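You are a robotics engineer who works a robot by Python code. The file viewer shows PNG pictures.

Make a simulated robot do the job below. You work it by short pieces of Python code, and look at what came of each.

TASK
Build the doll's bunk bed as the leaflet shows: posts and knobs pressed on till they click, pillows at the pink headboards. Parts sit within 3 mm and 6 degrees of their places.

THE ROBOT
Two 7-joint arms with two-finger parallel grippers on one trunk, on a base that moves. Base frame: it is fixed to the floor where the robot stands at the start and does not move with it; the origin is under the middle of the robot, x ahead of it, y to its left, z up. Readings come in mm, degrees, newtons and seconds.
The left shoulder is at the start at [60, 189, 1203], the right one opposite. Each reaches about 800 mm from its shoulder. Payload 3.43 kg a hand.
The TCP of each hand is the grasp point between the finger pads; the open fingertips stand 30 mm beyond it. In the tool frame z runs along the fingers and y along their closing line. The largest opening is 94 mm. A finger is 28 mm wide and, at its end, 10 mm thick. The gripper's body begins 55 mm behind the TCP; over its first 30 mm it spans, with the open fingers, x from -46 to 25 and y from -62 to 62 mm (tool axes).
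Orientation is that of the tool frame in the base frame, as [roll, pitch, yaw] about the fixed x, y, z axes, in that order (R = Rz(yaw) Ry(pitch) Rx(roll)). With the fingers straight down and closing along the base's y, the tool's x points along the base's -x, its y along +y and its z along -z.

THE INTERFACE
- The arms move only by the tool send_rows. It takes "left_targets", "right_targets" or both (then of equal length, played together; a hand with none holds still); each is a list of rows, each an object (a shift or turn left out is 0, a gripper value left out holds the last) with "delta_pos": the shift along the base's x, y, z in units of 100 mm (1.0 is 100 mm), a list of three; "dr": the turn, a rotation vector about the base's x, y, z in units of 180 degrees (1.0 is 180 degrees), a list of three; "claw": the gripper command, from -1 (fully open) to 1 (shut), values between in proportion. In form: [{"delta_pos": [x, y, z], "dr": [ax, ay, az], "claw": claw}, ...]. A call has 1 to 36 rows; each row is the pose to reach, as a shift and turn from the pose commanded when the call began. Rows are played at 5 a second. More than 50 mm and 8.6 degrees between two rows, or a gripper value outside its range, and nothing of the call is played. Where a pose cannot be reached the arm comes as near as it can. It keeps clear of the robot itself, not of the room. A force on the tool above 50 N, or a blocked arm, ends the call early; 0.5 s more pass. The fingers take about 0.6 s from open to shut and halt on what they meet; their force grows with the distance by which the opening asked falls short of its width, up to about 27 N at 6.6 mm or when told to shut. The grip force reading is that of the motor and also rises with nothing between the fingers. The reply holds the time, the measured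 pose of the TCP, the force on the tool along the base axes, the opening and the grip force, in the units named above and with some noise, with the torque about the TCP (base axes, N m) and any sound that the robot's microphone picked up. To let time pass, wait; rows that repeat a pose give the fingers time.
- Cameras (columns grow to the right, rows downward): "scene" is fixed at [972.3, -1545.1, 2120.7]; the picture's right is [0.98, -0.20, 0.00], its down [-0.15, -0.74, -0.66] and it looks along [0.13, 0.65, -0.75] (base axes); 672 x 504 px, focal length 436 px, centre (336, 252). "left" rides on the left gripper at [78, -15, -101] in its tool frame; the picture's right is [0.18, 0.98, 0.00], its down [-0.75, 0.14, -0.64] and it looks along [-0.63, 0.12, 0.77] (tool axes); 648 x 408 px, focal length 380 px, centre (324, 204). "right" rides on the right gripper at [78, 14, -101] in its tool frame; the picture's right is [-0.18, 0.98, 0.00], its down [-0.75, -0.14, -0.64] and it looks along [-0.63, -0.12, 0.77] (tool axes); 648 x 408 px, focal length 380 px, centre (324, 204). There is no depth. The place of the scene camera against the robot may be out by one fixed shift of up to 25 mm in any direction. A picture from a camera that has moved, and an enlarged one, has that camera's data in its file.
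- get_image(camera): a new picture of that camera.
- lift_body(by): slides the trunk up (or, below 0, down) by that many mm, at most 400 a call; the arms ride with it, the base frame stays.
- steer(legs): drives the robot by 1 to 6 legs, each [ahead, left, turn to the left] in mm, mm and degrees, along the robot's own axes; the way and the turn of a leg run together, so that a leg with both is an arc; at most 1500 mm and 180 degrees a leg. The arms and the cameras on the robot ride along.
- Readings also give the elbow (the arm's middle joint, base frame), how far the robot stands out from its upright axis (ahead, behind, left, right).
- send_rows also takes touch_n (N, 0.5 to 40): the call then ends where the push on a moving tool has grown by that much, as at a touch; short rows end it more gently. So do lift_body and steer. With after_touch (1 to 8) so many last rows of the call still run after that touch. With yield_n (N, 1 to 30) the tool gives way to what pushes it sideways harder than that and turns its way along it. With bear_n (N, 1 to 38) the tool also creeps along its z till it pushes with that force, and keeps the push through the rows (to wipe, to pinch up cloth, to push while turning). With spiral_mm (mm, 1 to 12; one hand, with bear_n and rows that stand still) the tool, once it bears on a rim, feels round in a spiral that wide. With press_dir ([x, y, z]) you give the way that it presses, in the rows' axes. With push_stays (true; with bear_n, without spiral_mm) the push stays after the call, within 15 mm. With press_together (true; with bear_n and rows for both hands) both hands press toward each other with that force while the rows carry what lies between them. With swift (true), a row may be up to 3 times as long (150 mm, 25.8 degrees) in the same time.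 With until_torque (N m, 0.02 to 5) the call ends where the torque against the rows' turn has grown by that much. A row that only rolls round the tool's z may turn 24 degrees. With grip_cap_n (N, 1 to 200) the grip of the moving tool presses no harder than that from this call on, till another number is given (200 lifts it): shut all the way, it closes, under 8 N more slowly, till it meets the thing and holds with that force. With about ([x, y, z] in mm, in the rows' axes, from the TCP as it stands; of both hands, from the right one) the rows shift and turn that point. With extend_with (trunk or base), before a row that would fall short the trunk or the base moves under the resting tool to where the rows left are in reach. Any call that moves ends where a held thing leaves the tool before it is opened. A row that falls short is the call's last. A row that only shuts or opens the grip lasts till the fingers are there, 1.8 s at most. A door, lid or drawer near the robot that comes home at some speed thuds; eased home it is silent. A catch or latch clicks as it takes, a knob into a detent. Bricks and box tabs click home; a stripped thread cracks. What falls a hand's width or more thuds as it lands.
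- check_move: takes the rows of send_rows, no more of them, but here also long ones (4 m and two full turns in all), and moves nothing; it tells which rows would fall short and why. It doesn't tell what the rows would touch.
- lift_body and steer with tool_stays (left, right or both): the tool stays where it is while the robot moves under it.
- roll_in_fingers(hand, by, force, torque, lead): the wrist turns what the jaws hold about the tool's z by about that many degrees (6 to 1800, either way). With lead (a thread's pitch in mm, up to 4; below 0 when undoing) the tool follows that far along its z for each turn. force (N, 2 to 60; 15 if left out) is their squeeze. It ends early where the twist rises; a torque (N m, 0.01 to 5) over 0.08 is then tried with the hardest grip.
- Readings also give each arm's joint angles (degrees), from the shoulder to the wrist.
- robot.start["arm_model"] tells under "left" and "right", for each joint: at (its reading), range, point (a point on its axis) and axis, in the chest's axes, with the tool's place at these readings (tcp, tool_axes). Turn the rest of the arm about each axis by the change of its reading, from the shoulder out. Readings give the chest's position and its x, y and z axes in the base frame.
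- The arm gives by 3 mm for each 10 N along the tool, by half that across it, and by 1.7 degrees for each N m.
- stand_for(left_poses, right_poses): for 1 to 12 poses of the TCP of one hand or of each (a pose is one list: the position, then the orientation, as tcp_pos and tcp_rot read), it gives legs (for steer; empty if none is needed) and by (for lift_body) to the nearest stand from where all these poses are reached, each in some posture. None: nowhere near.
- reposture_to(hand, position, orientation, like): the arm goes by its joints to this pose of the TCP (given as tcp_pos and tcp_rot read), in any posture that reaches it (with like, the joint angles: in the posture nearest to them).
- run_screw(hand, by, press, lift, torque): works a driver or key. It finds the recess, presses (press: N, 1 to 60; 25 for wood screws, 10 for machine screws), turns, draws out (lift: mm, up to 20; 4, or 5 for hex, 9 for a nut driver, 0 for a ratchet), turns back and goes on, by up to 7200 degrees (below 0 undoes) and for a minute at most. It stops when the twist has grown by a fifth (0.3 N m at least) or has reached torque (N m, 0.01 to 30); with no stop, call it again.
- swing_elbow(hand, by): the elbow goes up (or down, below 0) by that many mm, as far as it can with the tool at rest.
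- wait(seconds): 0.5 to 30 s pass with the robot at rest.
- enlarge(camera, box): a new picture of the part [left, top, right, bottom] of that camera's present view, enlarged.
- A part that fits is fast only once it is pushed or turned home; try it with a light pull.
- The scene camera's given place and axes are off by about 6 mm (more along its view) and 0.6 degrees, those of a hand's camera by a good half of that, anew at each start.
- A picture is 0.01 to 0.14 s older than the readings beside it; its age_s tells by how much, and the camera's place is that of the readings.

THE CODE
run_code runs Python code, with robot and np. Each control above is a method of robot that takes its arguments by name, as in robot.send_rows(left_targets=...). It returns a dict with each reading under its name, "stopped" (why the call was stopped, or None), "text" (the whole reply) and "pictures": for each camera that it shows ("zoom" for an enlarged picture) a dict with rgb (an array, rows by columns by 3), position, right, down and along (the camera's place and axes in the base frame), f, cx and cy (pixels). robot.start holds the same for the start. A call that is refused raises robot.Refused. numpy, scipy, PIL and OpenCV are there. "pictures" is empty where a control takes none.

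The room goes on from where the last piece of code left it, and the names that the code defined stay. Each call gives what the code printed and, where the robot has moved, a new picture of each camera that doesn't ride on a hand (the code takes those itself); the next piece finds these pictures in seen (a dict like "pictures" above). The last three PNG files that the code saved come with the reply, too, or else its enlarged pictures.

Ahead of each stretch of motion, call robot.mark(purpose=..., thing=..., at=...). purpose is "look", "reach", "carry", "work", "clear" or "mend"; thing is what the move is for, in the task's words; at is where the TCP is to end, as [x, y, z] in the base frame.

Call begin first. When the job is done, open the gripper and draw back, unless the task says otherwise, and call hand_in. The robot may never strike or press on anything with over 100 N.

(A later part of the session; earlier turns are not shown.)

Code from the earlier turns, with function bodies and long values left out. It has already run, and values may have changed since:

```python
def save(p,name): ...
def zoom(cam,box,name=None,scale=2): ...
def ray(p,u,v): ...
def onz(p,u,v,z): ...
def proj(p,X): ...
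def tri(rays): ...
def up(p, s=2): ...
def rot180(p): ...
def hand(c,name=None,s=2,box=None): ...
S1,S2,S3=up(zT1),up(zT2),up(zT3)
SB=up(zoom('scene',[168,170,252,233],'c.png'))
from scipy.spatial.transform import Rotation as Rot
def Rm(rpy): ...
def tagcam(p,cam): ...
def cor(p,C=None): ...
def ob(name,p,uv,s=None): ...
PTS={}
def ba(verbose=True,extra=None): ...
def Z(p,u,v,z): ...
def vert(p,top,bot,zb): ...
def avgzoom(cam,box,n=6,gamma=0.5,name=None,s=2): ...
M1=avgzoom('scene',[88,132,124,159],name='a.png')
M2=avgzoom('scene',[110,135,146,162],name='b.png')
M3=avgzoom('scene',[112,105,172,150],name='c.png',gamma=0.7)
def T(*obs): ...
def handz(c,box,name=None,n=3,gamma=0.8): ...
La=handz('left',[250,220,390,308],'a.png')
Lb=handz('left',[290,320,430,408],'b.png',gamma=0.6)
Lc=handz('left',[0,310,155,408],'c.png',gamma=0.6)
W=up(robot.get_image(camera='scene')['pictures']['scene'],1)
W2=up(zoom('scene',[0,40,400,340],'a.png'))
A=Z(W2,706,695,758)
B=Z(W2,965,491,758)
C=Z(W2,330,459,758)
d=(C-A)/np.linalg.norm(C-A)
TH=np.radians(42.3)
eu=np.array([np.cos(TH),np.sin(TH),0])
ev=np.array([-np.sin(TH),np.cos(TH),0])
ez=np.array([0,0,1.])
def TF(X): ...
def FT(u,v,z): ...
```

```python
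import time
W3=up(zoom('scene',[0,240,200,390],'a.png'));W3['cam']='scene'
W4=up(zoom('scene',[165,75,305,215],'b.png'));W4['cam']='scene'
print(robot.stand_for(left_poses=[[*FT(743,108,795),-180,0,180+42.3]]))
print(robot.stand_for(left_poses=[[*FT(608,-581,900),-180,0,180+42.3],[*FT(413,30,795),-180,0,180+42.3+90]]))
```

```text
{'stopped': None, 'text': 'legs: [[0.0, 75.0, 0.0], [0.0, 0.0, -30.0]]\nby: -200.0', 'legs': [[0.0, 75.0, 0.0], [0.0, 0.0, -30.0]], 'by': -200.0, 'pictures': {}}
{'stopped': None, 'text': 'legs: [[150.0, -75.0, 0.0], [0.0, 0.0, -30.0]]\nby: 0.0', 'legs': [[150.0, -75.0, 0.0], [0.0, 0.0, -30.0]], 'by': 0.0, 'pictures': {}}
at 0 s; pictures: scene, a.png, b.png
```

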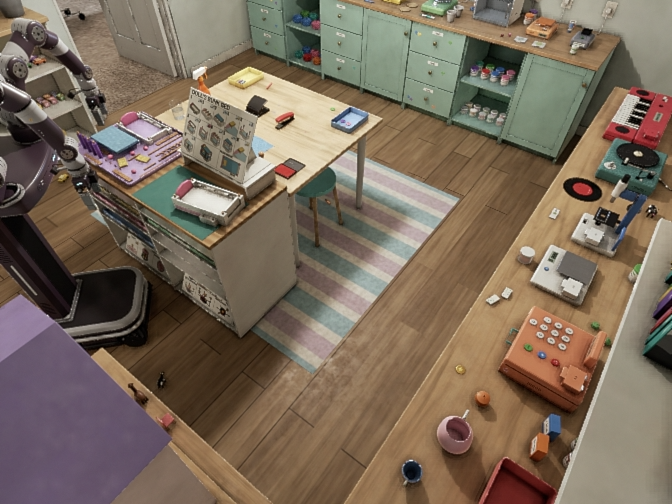

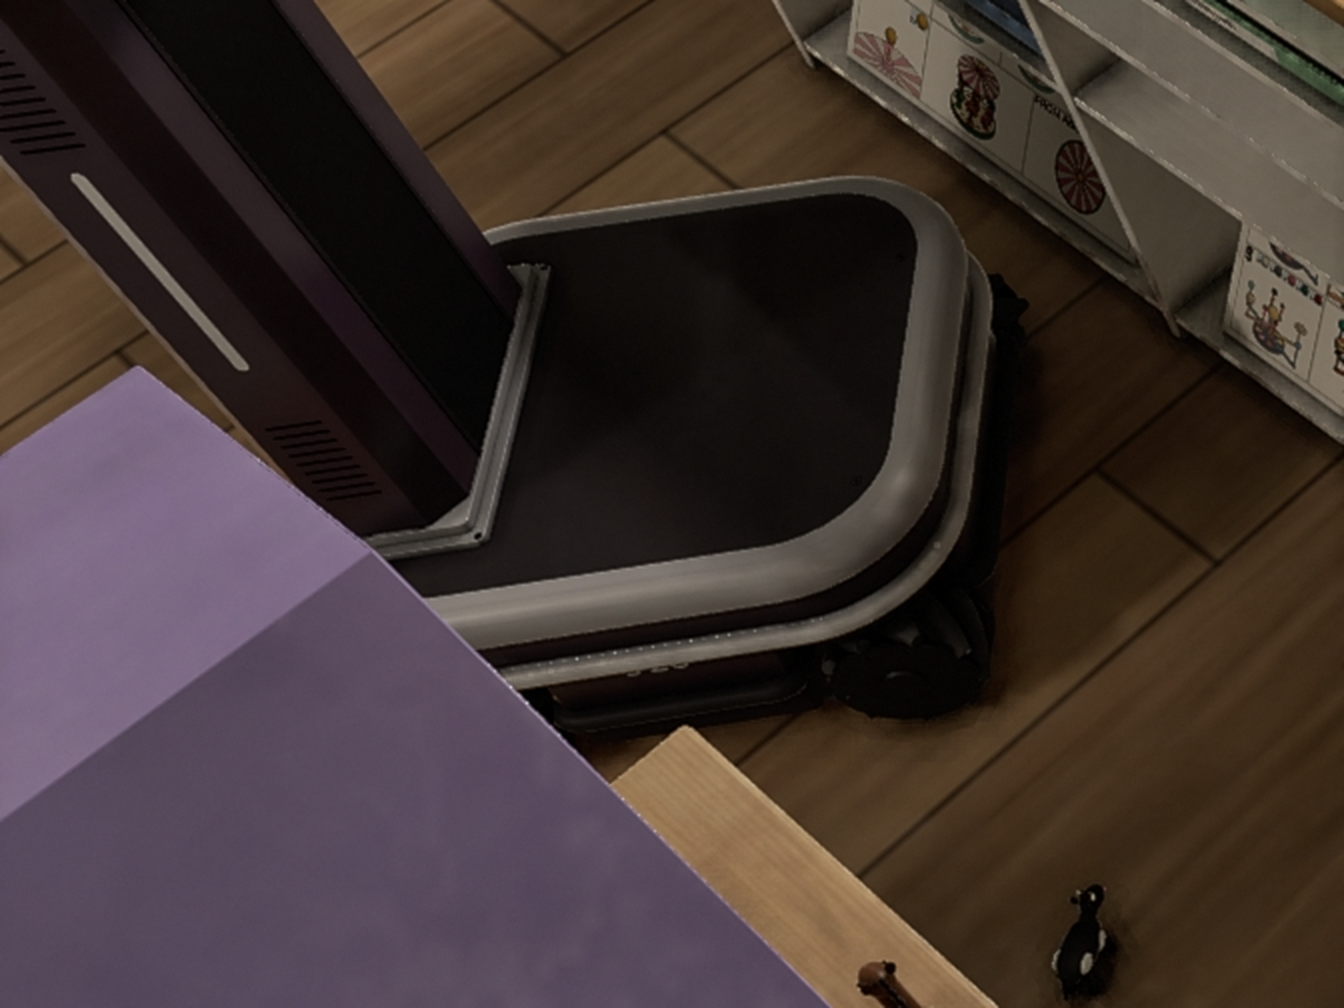

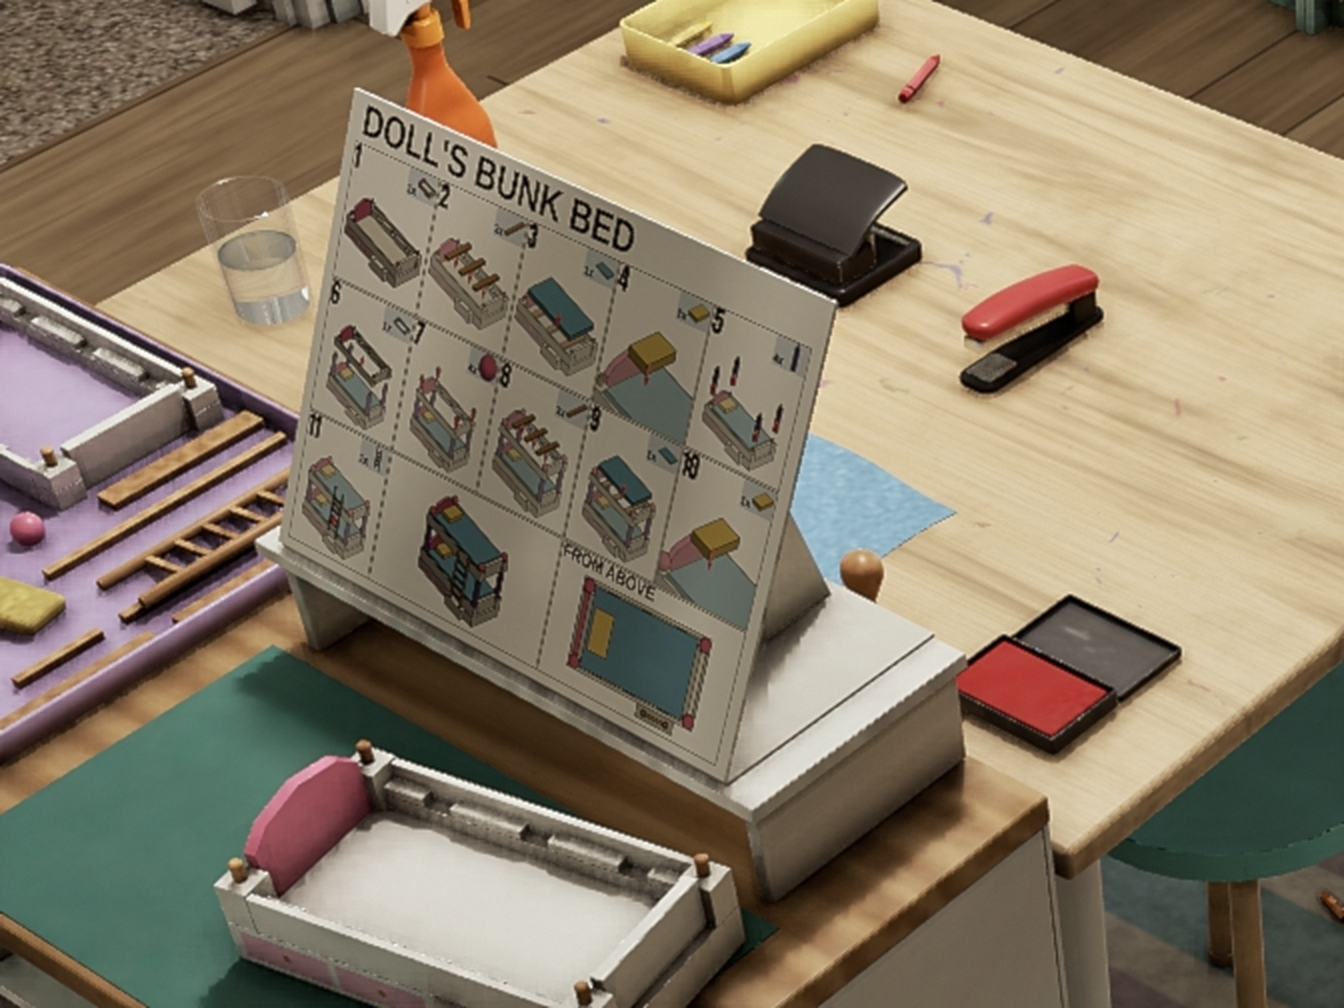

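```python
def onplane(p,uv,P0,n):
    o,d=ray(cor(p),*uv); return o+d*((P0-o)@n)/(d@n)
B0,h=vert(W4,(752,818),(772,902),758);print('stand',TF(B0),h)
zt=758+h
br=Z(W4,728,778,zt);bl=Z(W4,280,540,zt);print('leaf bottom',TF(br),TF(bl))
print('leaf top',TF(onplane(W4,(835,303),br,ev)),TF(onplane(W4,(356,88),bl,ev)))
print('shelf',TF(Z(W4,752,812,zt)),TF(Z(W4,257,541,zt)))
print('penguin',Z(W3,1085,985,0),TF(Z(W3,1085,985,0)),'car',TF(Z(W2,210,470,0)))
for z in (700,800,900): print('cabinet corner',z,Z(W3,687,727,z),TF(Z(W3,687,727,z)), TF(Z(W,255,503,z)))
for z in (1300,1600,1800): print('purple',z,TF(Z(W3,137,367,z)),TF(Z(W3,370,548,z)))
print('wheel',Z(W3,905,683,50),Z(W3,985,680,50),Z(W3,1025,305,60), Z(W3,560,735,20),Z(W3,815,700,20))
print('bumper',[Z(W3,*u,200) for u in [(515,690),(840,637),(940,565),(985,400),(990,300)]])
print('shelf left',TF(Z(W2,330,312,0)),TF(Z(W2,200,300,0)))
```

```text
stand [ 658.1 -578.5  758. ] 70.62186447388444
leaf bottom [ 675.4 -537.5  828.6] [ 673.1 -110.2  828.6]
leaf top [ 824.3 -537.5 1093.5] [ 825.3 -110.2 1093.5]
shelf [ 660.7 -573.1  828.6] [662.8 -98.5 828.6]
penguin [ 295.3 -446.2    0. ] [ -81.9 -528.8    0. ] car [ 526.6 1398.4    0. ]
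cabinet corner 700 [ 301.5 -620.6  700. ] [-194.7 -661.9  700. ] [ -225.5 -1449.8   700. ]
cabinet corner 800 [ 349.4 -686.3  800. ] [-203.4 -742.8  800. ] [ -232.1 -1475.    800. ]
cabinet corner 900 [ 397.3 -752.   900. ] [-212.2 -823.6  900. ] [ -238.7 -1500.1   900. ]
purple 1300 [-278.5 -876.3 1300. ] [ -270.6 -1007.6  1300. ]
purple 1600 [ -293.4 -1218.7  1600. ] [ -288.4 -1301.6  1600. ]
purple 1800 [ -303.3 -1447.   1800. ] [ -300.3 -1497.6  1800. ]
wheel [ 153.8 -185.3   50. ] [ 216.  -194.6   50. ] [220.4 176.6  60. ] [-122.4 -161.8   20. ] [  72.6 -167.8   20. ]
bumper [array([ -67., -236.,  200.]), array([ 162., -235.,  200.]), array([ 228.9, -184.3,  200. ]), array([248.6, -32.6, 200. ]), array([243.6,  69.6, 200. ])]
shelf left [1055.2 1736.8    0. ] [ 887.8 2050.4    0. ]
at 0 s; pictures: none, as the robot has not moved
```

```python
W5=up(zoom('scene',[120,340,220,415],'a.png'));W5['cam']='scene'
P0=np.array(robot.start['left_tcp_pos'])
for rr in (500,530,545,560,590):
  for z in (795,900):
    Pt=np.array([60+rr*np.cos(.5),189+rr*np.sin(.5),z])
    r=robot.check_move(left_targets=[{'delta_pos':((Pt-P0)/100).tolist()}])
    print(rr,z,r['text'])
print(r.keys())
```

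```text
500 795 every row is in reach
500 900 every row is in reach
530 795 every row is in reach
530 900 every row is in reach
545 795 every row is in reach
545 900 every row is in reach
560 795 left hand would fall short: row 1 (row 1: joint 6 at its end (1 is at the shoulder); short by 6.0 mm and 0.0 degrees; the last pose is in reach with the trunk moved by -50.0 mm; with extend_with the robot looks for a place from which the rows are in reach)
560 900 every row is in reach
590 795 left hand would fall short: row 1 (row 1: joint 6 at its end (1 is at the shoulder); short by 42.0 mm and 0.0 degrees; no clear posture reaches the last pose from here; it does with the base 100.0 mm ahead and 0.0 to the left; it does with the tool turned by [21.0, -21.0, 0.0] degrees about the base axes; with extend_with the robot looks for a place from which the rows are in reach)
590 900 left hand would fall short: row 1 (row 1: joint 6 at its end (1 is at the shoulder); short by 35.0 mm and 0.0 degrees; no clear posture reaches the last pose from here; it does with the base 100.0 mm ahead and 0.0 to the left; it does with the tool turned by [11.0, -11.0, 0.0] degrees about the base axes; with extend_with the robot looks for a place from which the rows are in reach)
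dict_keys(['stopped', 'text', 'left hand would fall short', 'pictures'])
at 0 s; pictures: scene, a.png
```

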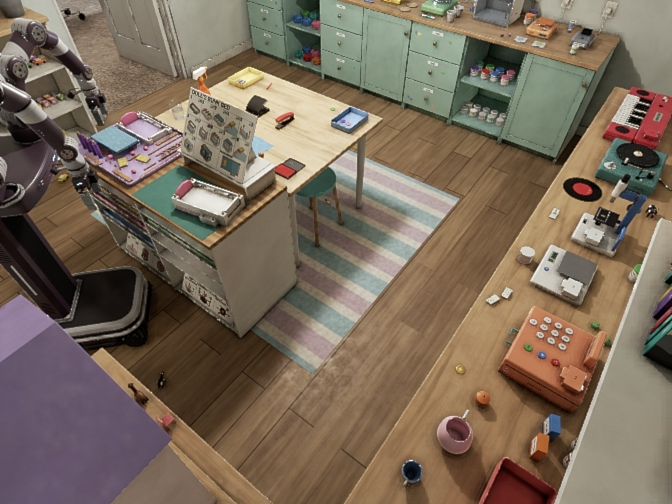

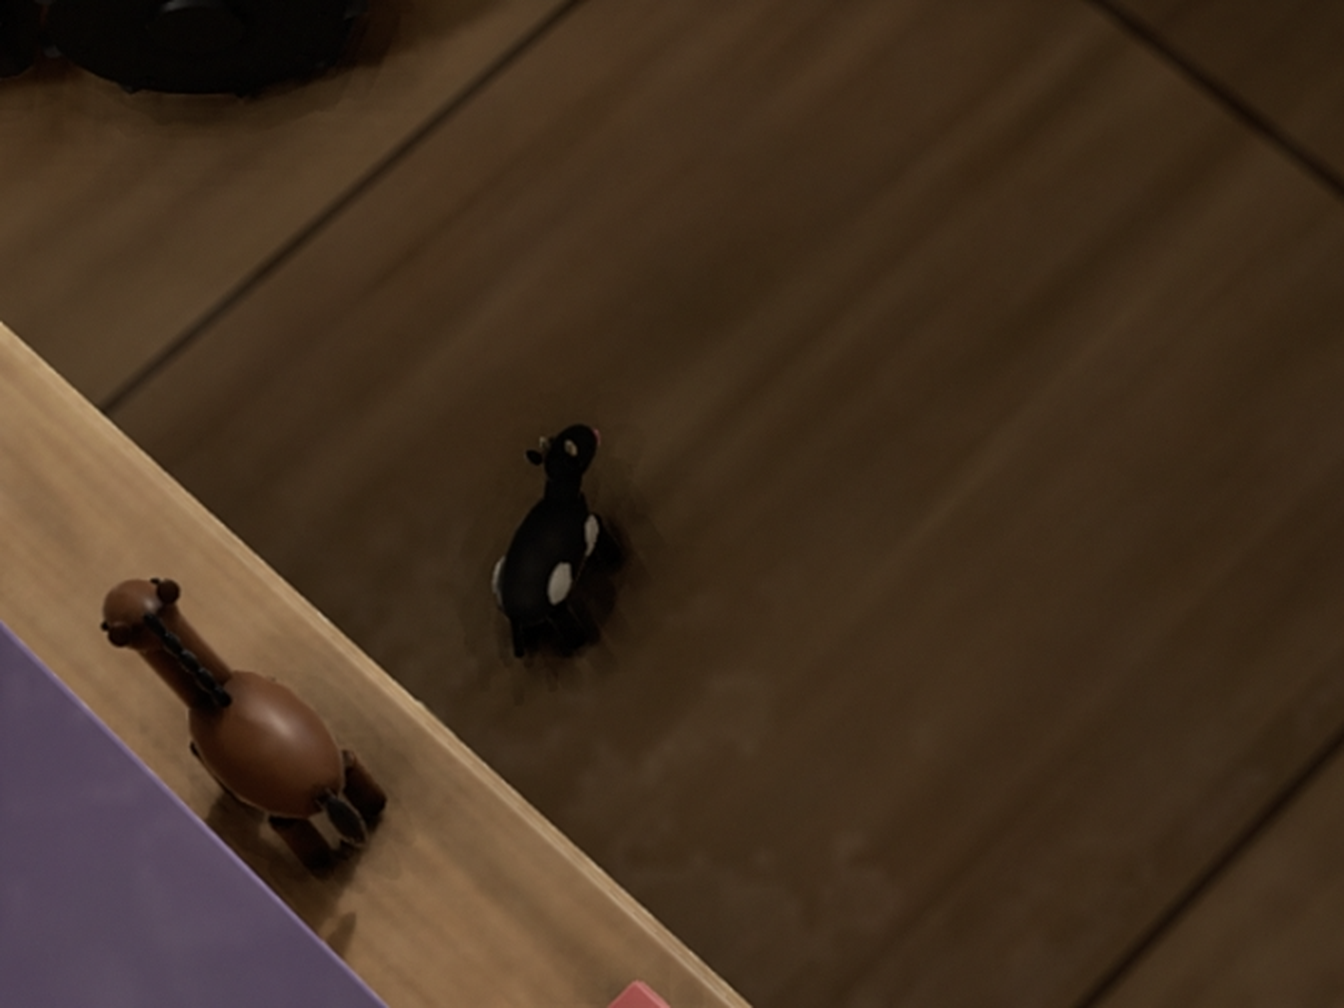

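```python
for uv,z in [((598,435),50),((530,455),60),((610,560),0),((575,648),0),((518,655),25),((492,580),35)]: print('cow',TF(Z(W5,*uv,z)))
for z in (200,230,260,290): print(z,'rim',Z(W3,700,192,z),Z(W3,700,622,z),Z(W3,962,330,z))
def plane(p,a,b):
    o,d1=ray(cor(p),*a);_,d2=ray(cor(p),*b);n=np.cross(d1,d2);return o,n/np.linalg.norm(n)
Ld=handz('left',[500,200,648,300],'a.png')
Le=handz('left',[500,310,648,408],'b.png')
S4=avgzoom('scene',[114,168,150,195],name='c.png',gamma=0.8)
```

```text
cow [ -29.6 -510.2   50. ]
cow [ -51.4 -502.5   60. ]
cow [ -52.9 -523.6    0. ]
cow [ -83.5 -541.3    0. ]
cow [-100.7 -541.4   25. ]
cow [ -88.8 -515.9   35. ]
200 rim [ -6.3 234.  200. ] [  57.7 -201.7  200. ] [224.1  42.4 200. ]
230 rim [  9.2 206.  230. ] [  72.1 -222.8  230. ] [235.9  17.5 230. ]
260 rim [ 24.6 178.1 260. ] [  86.5 -243.9  260. ] [247.8  -7.5 260. ]
290 rim [ 40.1 150.1 290. ] [ 101.  -265.1  290. ] [259.6 -32.4 290. ]
at 0 s; pictures: a.png, b.png, c.png
```

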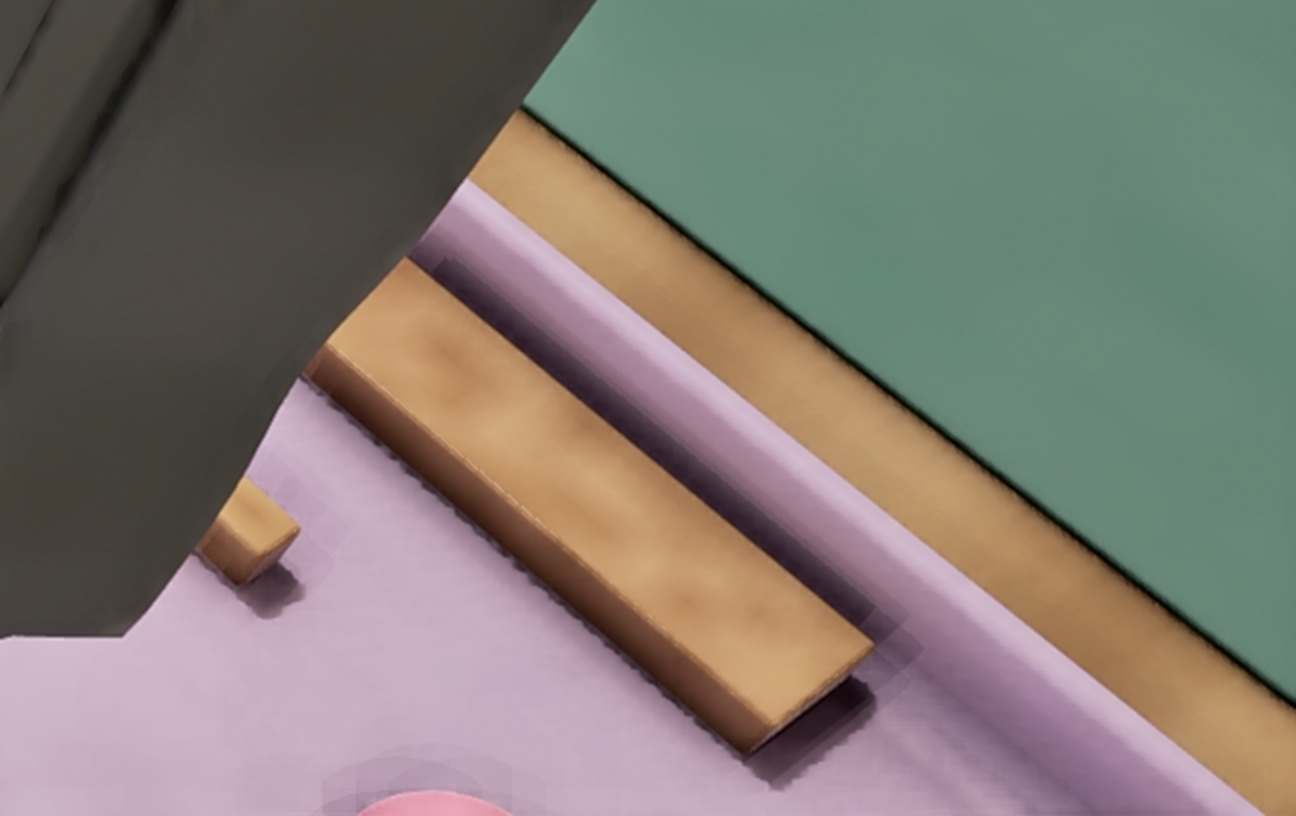

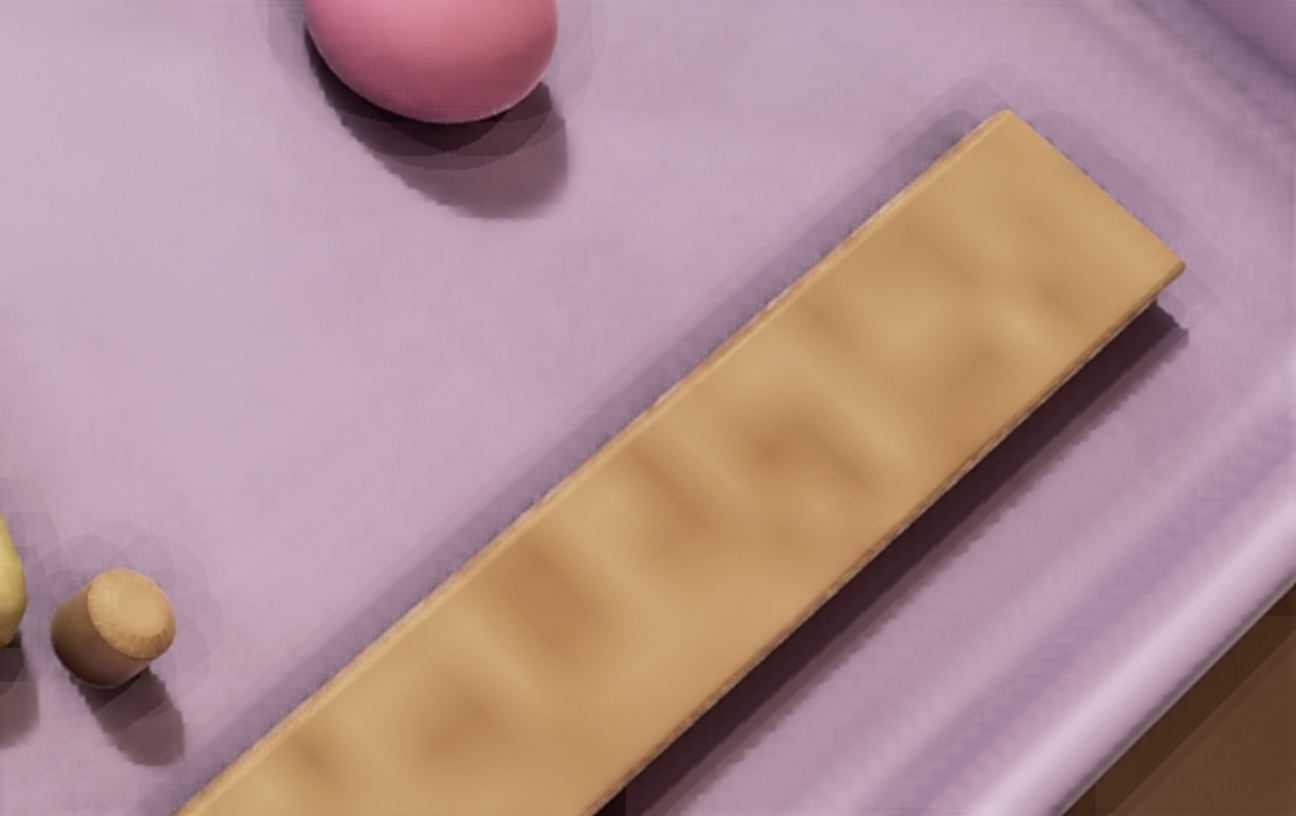

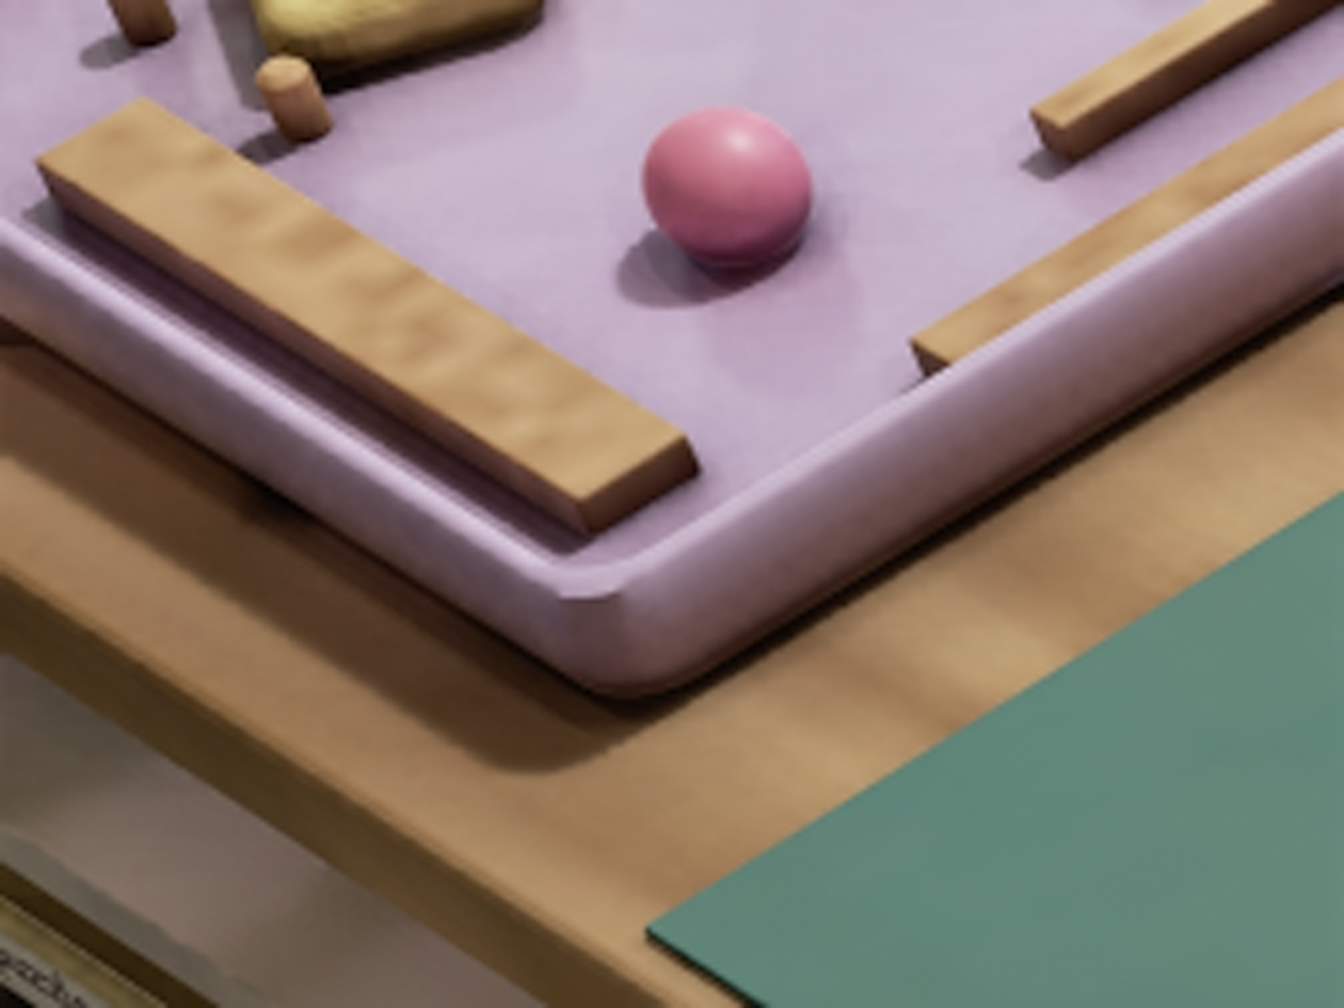

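```python
def line2(pa,a1,a2,pb,b1,b2):
    o,n=plane(pb,b1,b2)
    return [TF(onplane(pa,a,o,n)) for a in (a1,a2)]
print('right rim',line2(S4,(800,462),(1300,162),Ld,(490,208),(1200,775)))
print('front rim',line2(S4,(60,260),(480,527),Le,(1290,545),(1030,800)))
for n,a,b in [('s5',(S4,(911,340)),(Ld,(773,727))),('s3a',(S4,(683,434)),(Le,(1008,110))),('s3b',(S4,(580,502)),(Le,(1186,266))),('s3b_low',(S4,(591,533)),(Le,(1156,299))),('dowel',(S4,(286,72)),(Le,(132,613))),('rib',(S4,(1058,128)),(Ld,(300,530)))]:
    X,e=T(a,b);print(n,TF(X),e)
print('s5 outer',TF(Z(Ld,873,648,770.5)),TF(Z(Ld,410,257,770.5)),'inner',TF(Z(Ld,773,727,770.5)),TF(Z(Ld,327,343,770.5)))
print('mat edge',line2(S4,(660,922),(1300,516),Ld,(530,108),(1290,703)))
```

```text
right rim [array([422.6, -67.6, 780.8]), array([512.9, -67.8, 780.2])]
front rim [array([384.9,  61.1, 781.5]), array([384.4, -43.3, 781.6])]
s5 [456.5 -42.8 770.1] [0.06, 0.06]
s3a [422.2 -34.6 770.6] [0.32, 0.32]
s3b [403.1 -35.1 770.1] [0.05, 0.05]
s3b_low [402.4 -34.6 764.1] [0.37, 0.37]
dowel [437.5  84.3 773.6] [0.05, 0.05]
rib [502.3 -17.9 770.1] [0.07, 0.07]
s5 outer [456.5 -61.4 770.5] [521.7 -62.4 770.5] inner [456.4 -42.4 770.5] [518.5 -42.5 770.5]
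mat edge [array([ 358. , -109.1,  757.4]), array([ 472.5, -109.1,  758.2])]
at 0 s; pictures: none, as the robot has not moved
```

```python
def toolframe(p,side):
    # tool pose from the camera's nominal mount
    return None
def state():
    r=robot.get_image(camera='left'); return r
r=state(); print(r.keys()); print(r['text'])
FL1=handz('left',[150,190,250,280],'a.png',gamma=0.6)
FL2=handz('left',[405,235,505,325],'b.png',gamma=0.6)
R0=hand('right','c.png');R0['cam']='right'
P=np.array(robot.start['left_tcp_pos']);R=Rm(robot.start['left_tcp_rot'])
for F,y in ((FL1,47),(FL2,-47)):
    print([proj(cor(F),P+R@np.array([x,y,30])) for x in (14,-14)],[proj(F,P+R@np.array([x,y,30])) for x in (14,-14)])
```

```text
dict_keys(['stopped', 'text', 'taken', 'pictures'])
taken
[array([632.9, 758. ]), array([855.1, 260.8])] [array([603.8, 785.1]), array([834.9, 276.7])]
[array([500.7, 718.8]), array([494.8, 146. ])] [array([515.3, 764.7]), array([509.5, 176.1])]
at 0 s; pictures: a.png, b.png, c.png
```

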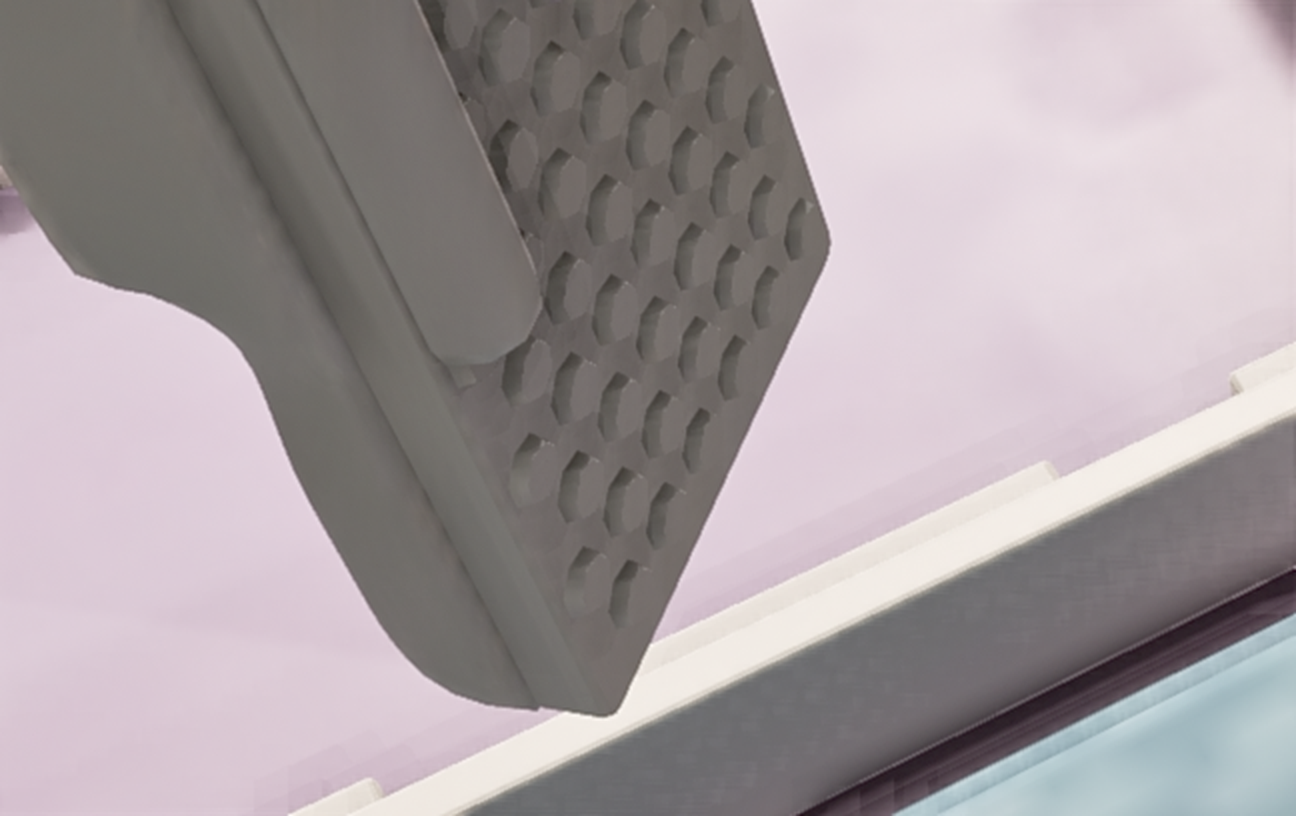

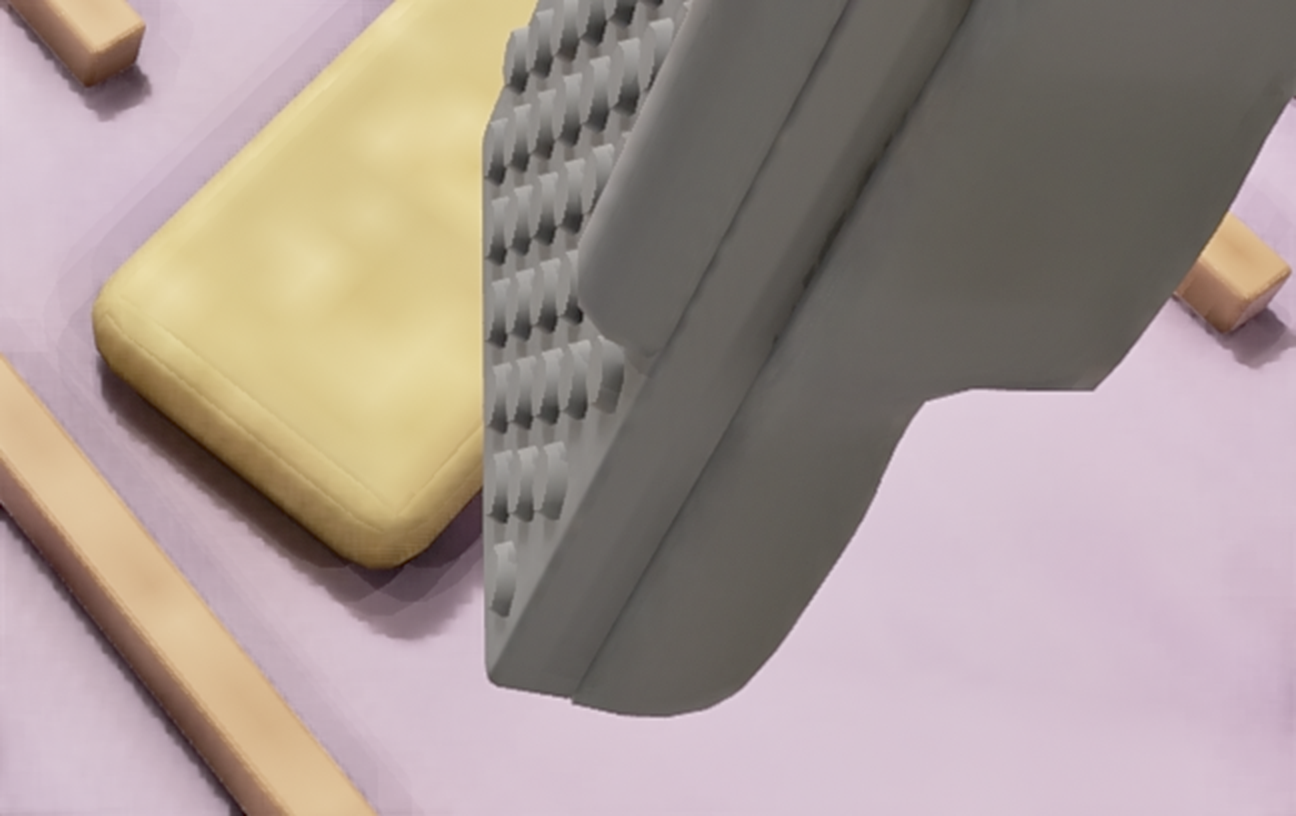

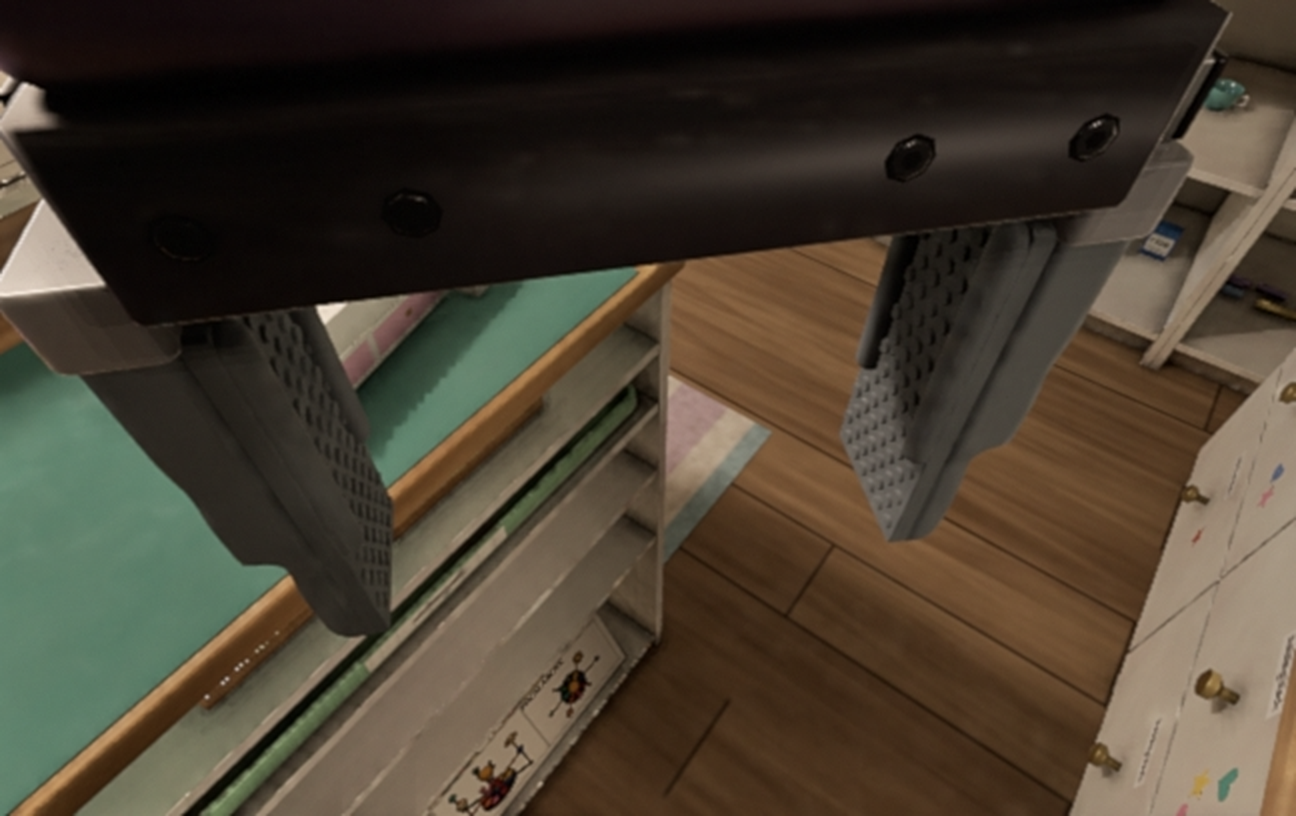

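```python
from scipy.spatial.transform import Slerp
RSTD=Rm([-180,0,180])
def Rt(psi=0,tilt=0):
    # psi: turn about vertical from the table-aligned pose; tilt: fingers pitched away (about tool y)
    return Rot.from_euler('z',TH+np.radians(psi)).as_matrix()@Rot.from_euler('y',-np.radians(tilt)).as_matrix()@RSTD
ST=dict(robot.start); LOG=[]
CLAW={'left':-1.,'right':-1.}
def claw(w): return float(np.clip(1-w/47.,-1,1))
def upd(r,show=('left','right')):
    for k,v in r.items():
        if k not in('pictures',): ST[k]=v
    LOG.append(r.get('text'))
    s=''
    for h in show:
        R=Rm(ST[h+'_tcp_rot']); rv=(Rot.from_matrix(R@Rt().T)).as_rotvec(degrees=True)
        e=Rot.from_matrix(Rot.from_euler('z',-TH).as_matrix()@R@RSTD.T).as_euler('xyz',degrees=True)
        s+=f"{h}: T{TF(ST[h+'_tcp_pos'])} ang{np.round(e,2).tolist()} w{ST[h+'_gripper_width']} g{ST[h+'_gripper_force']} F{TF(ST[h+'_ft_force'])} M{np.round(TF(ST[h+'_ft_torque']),2).tolist()}\n"
    extra={k:v for k,v in r.items() if k not in robot.start and k!='pictures'}
    print(f"t={ST['time_s']} stopped={r['stopped']} {extra if extra else ''}\n"+s,end='')
    return r
def pose(h): return np.array(ST[h+'_tcp_pos'],float),Rm(ST[h+'_tcp_rot'])
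def tp(h): return TF(ST[h+'_tcp_pos'])
def dense(h,wps,blend=25,start=None):
    # wps: list of (table xyz, R or None, width or None); corners are rounded
    P,R=pose(h) if start is None else start
    Ps=[P];Rs=[R];Cs=[CLAW[h]]
    for w in wps:
        w=list(w)+[None]*(3-len(w))
        Ps.append(FT(*w[0]) if w[0] is not None else Ps[-1]);Rs.append(Rs[-1] if w[1] is None else w[1]);Cs.append(Cs[-1] if w[2] is None else claw(w[2]))
    Ps=np.array(Ps);n=len(Ps)-1
    sl=Slerp(np.arange(n+1),Rot.from_matrix(Rs))
    t=np.linspace(0,n,200*n+1); X=np.stack([np.interp(t,np.arange(n+1),Ps[:,k]) for k in range(3)],1)
    for i in range(1,n):
        la,lb=np.linalg.norm(Ps[i]-Ps[i-1]),np.linalg.norm(Ps[i+1]-Ps[i])
        if min(la,lb)<1e-3: continue
        b=min(blend,la*.45,lb*.45);ta,tb=i-b/la,i+b/lb
        A=Ps[i]+(Ps[i-1]-Ps[i])*b/la;B=Ps[i]+(Ps[i+1]-Ps[i])*b/lb
        m=(t>ta)&(t<tb); s=np.where(t[m]<i,.5*(t[m]-ta)/(i-ta),.5+.5*(t[m]-i)/(tb-i))[:,None]
        X[m]=(1-s)**2*A+2*s*(1-s)*Ps[i]+s**2*B
    Q=sl(t);C=np.interp(t,np.arange(n+1),Cs)
    return P,R,X,Q,C
def cost(D,step,ang):
    P,R,X,Q,C=D
    d=np.maximum.reduce([np.linalg.norm(np.diff(X,axis=0),axis=1)/step,np.degrees((Q[1:]*Q[:-1].inv()).magnitude())/ang,np.abs(np.diff(C))/0.7])+1e-9
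    return np.r_[0,np.cumsum(d)]
def sample(D,c,N):
    P,R,X,Q,C=D
    w=np.ones(N)
    if N>=4: w[0]=.55;w[-1]=.35;w[-2]=.75
    s=np.cumsum(w)/w.sum()*c[-1]
    tt=np.interp(s,c,np.arange(len(c)));rows=[]
    sl=Slerp(np.arange(len(c)),Q)
    for k in tt:
        k=min(k,len(c)-1)
        x=np.array([np.interp(k,np.arange(len(c)),X[:,j]) for j in range(3)])
        rows.append({'delta_pos':((x-P)/100).tolist(),'dr':((sl(k)*Rot.from_matrix(R).inv()).as_rotvec()/np.pi).tolist(),'claw':float(np.interp(k,np.arange(len(c)),C))})
    return rows
def plan(left=None,right=None,step=44,ang=8,blend=25,nmin=1):
    D={h:dense(h,w,blend) for h,w in (('left',left),('right',right)) if w}
    c={h:cost(d,step,ang) for h,d in D.items()}
    L=max(x[-1] for x in c.values())
    N=max(nmin,int(np.ceil(L+1.36)) if L>2 else int(np.ceil(L)))
    if N>=4: N=max(N,int(np.ceil(L+1.36)))
    return {h+'_targets':sample(D[h],c[h],N) for h in D}
def go(left=None,right=None,step=44,ang=8,blend=25,nmin=1,check=True,**kw):
    T_=plan(left,right,step,ang,blend,nmin);N=len(next(iter(T_.values())))
    if N>36: raise Exception(f'{N} rows')
    if check:
        c=robot.check_move(**T_)
        if 'every row is in reach' not in c['text']: raise Exception(c['text'])
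    r=robot.send_rows(**T_,**kw)
    for k,v in T_.items(): CLAW[k.split('_')[0]]=v[-1]['claw']
    return upd(r,[k.split('_')[0] for k in T_])
def mark(p,thing,at): robot.mark(purpose=p,thing=thing,at=[float(x) for x in np.round(FT(*at),1)])
def snap(c,name=None,box=None,n=4,gamma=1.0):
    if box is None: ims=[robot.get_image(camera=c)['pictures'][c] for _ in range(n)]
    else:
        l,t,r,b=box
        if c!='scene': box=[648-r,408-b,648-l,408-t]
        ims=[robot.enlarge(camera=c,box=[int(round(x)) for x in box])['pictures']['zoom'] for _ in range(n)]
    p=dict(ims[0]); a=np.mean([i['rgb'].astype(float) for i in ims],0)
    for k in('position','right','down','along'): p[k]=np.mean([i[k] for i in ims],0)
    p['rgb']=(255*(a/255)**gamma).astype(np.uint8); p=up(rot180(p) if c!='scene' else p); p['cam']=c
    if name: save(p,name)
    return p
print([robot.get_image(camera='left')['pictures']['left']['position'].tolist() for _ in range(4)])
mark('reach','slat',(712,108,794))
go(left=[((705,108,880),Rt(-0.7),30)]);
A1=snap('left','a.png')
print(ST['text'])
```

```text
[[161.9, 484.4, 1091.5], [161.9, 484.4, 1091.5], [161.9, 484.4, 1091.5], [161.9, 484.4, 1091.5]]
t=2.6 stopped=None {"left joints allow a turn about the tool's z of": [170.0, -170.0]}
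left: T[708.3 109.1 881.3] ang[0.0, 0.1, -0.8] w30.3 g0.1 F[-0.7 -0.5 -0.3] M[-0.0, 0.01, 0.01]
time_s: 2.6
left_tcp_pos: [450.4, 557.4, 881.3]
left_tcp_rot: [180.0, -0.1, -138.5]
left_ft_force: [-0.2, -0.8, -0.3]
left_ft_torque: [-0.01, 0.01, 0.01]
left_gripper_width: 30.3
left_gripper_force: 0.1
left_joint angles: [43.3, 70.1, 11.5, 51.1, 0.0, 47.2, -1.8]
left_elbow: [288.3, 401.6, 1245.7]
right_tcp_pos: [317.9, -143.0, 1022.1]
right_tcp_rot: [-179.9, 0.0, -180.0]
right_ft_force: [-0.1, 0.4, -0.6]
right_ft_torque: [-0.02, 0.04, -0.02]
right_gripper_width: 94.1
right_gripper_force: 0.0
right_joint angles: [-9.9, 11.2, 20.8, 129.9, -0.1, 18.1, 10.0]
right_elbow: [201.0, -163.8, 1477.5]
left joints allow a turn about the tool's z of: [170.0, -170.0]
trunk travel left (down, up): [-775.0, 215.0]
robot x, y, heading: [-1.3, 4.3, -0.1]
stands out: [504.0, 230.0, 610.0, 263.0]
chest position: [2.3, 2.0, 1203.2]
chest axes: [[1.0, 0.0, -0.0015], [0.0, 1.0, -0.0013], [0.0015, 0.0013, 1.0]]
at 3 s; pictures: scene, a.png
```

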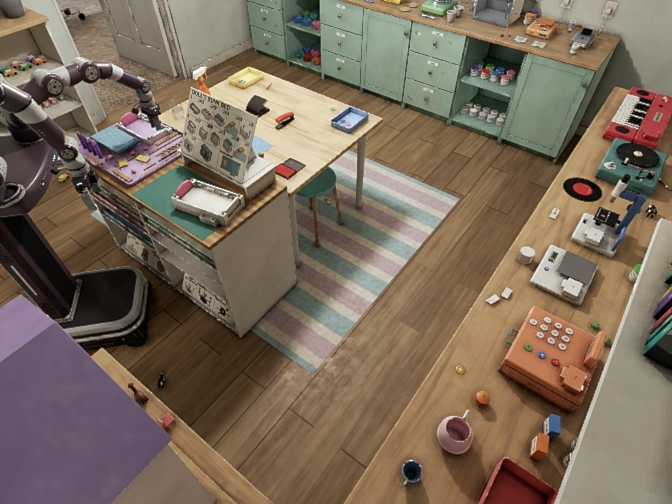

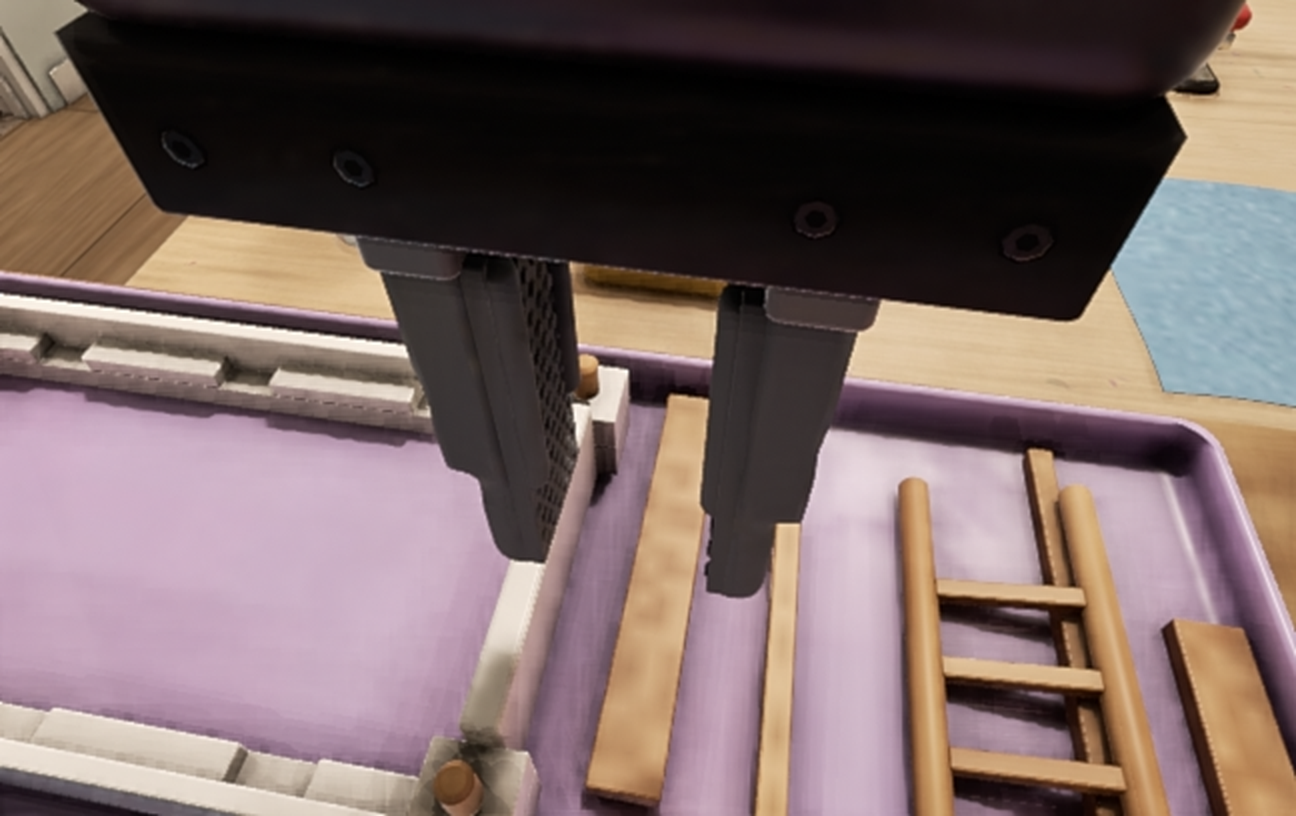

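```python
A1a=snap('left','a.png',[200,295,380,408])
A1b=snap('left','b.png',[255,165,415,305])
A1c=snap('left','c.png',[430,215,648,408])
```

```text
at 3 s; pictures: a.png, b.png, c.png
```

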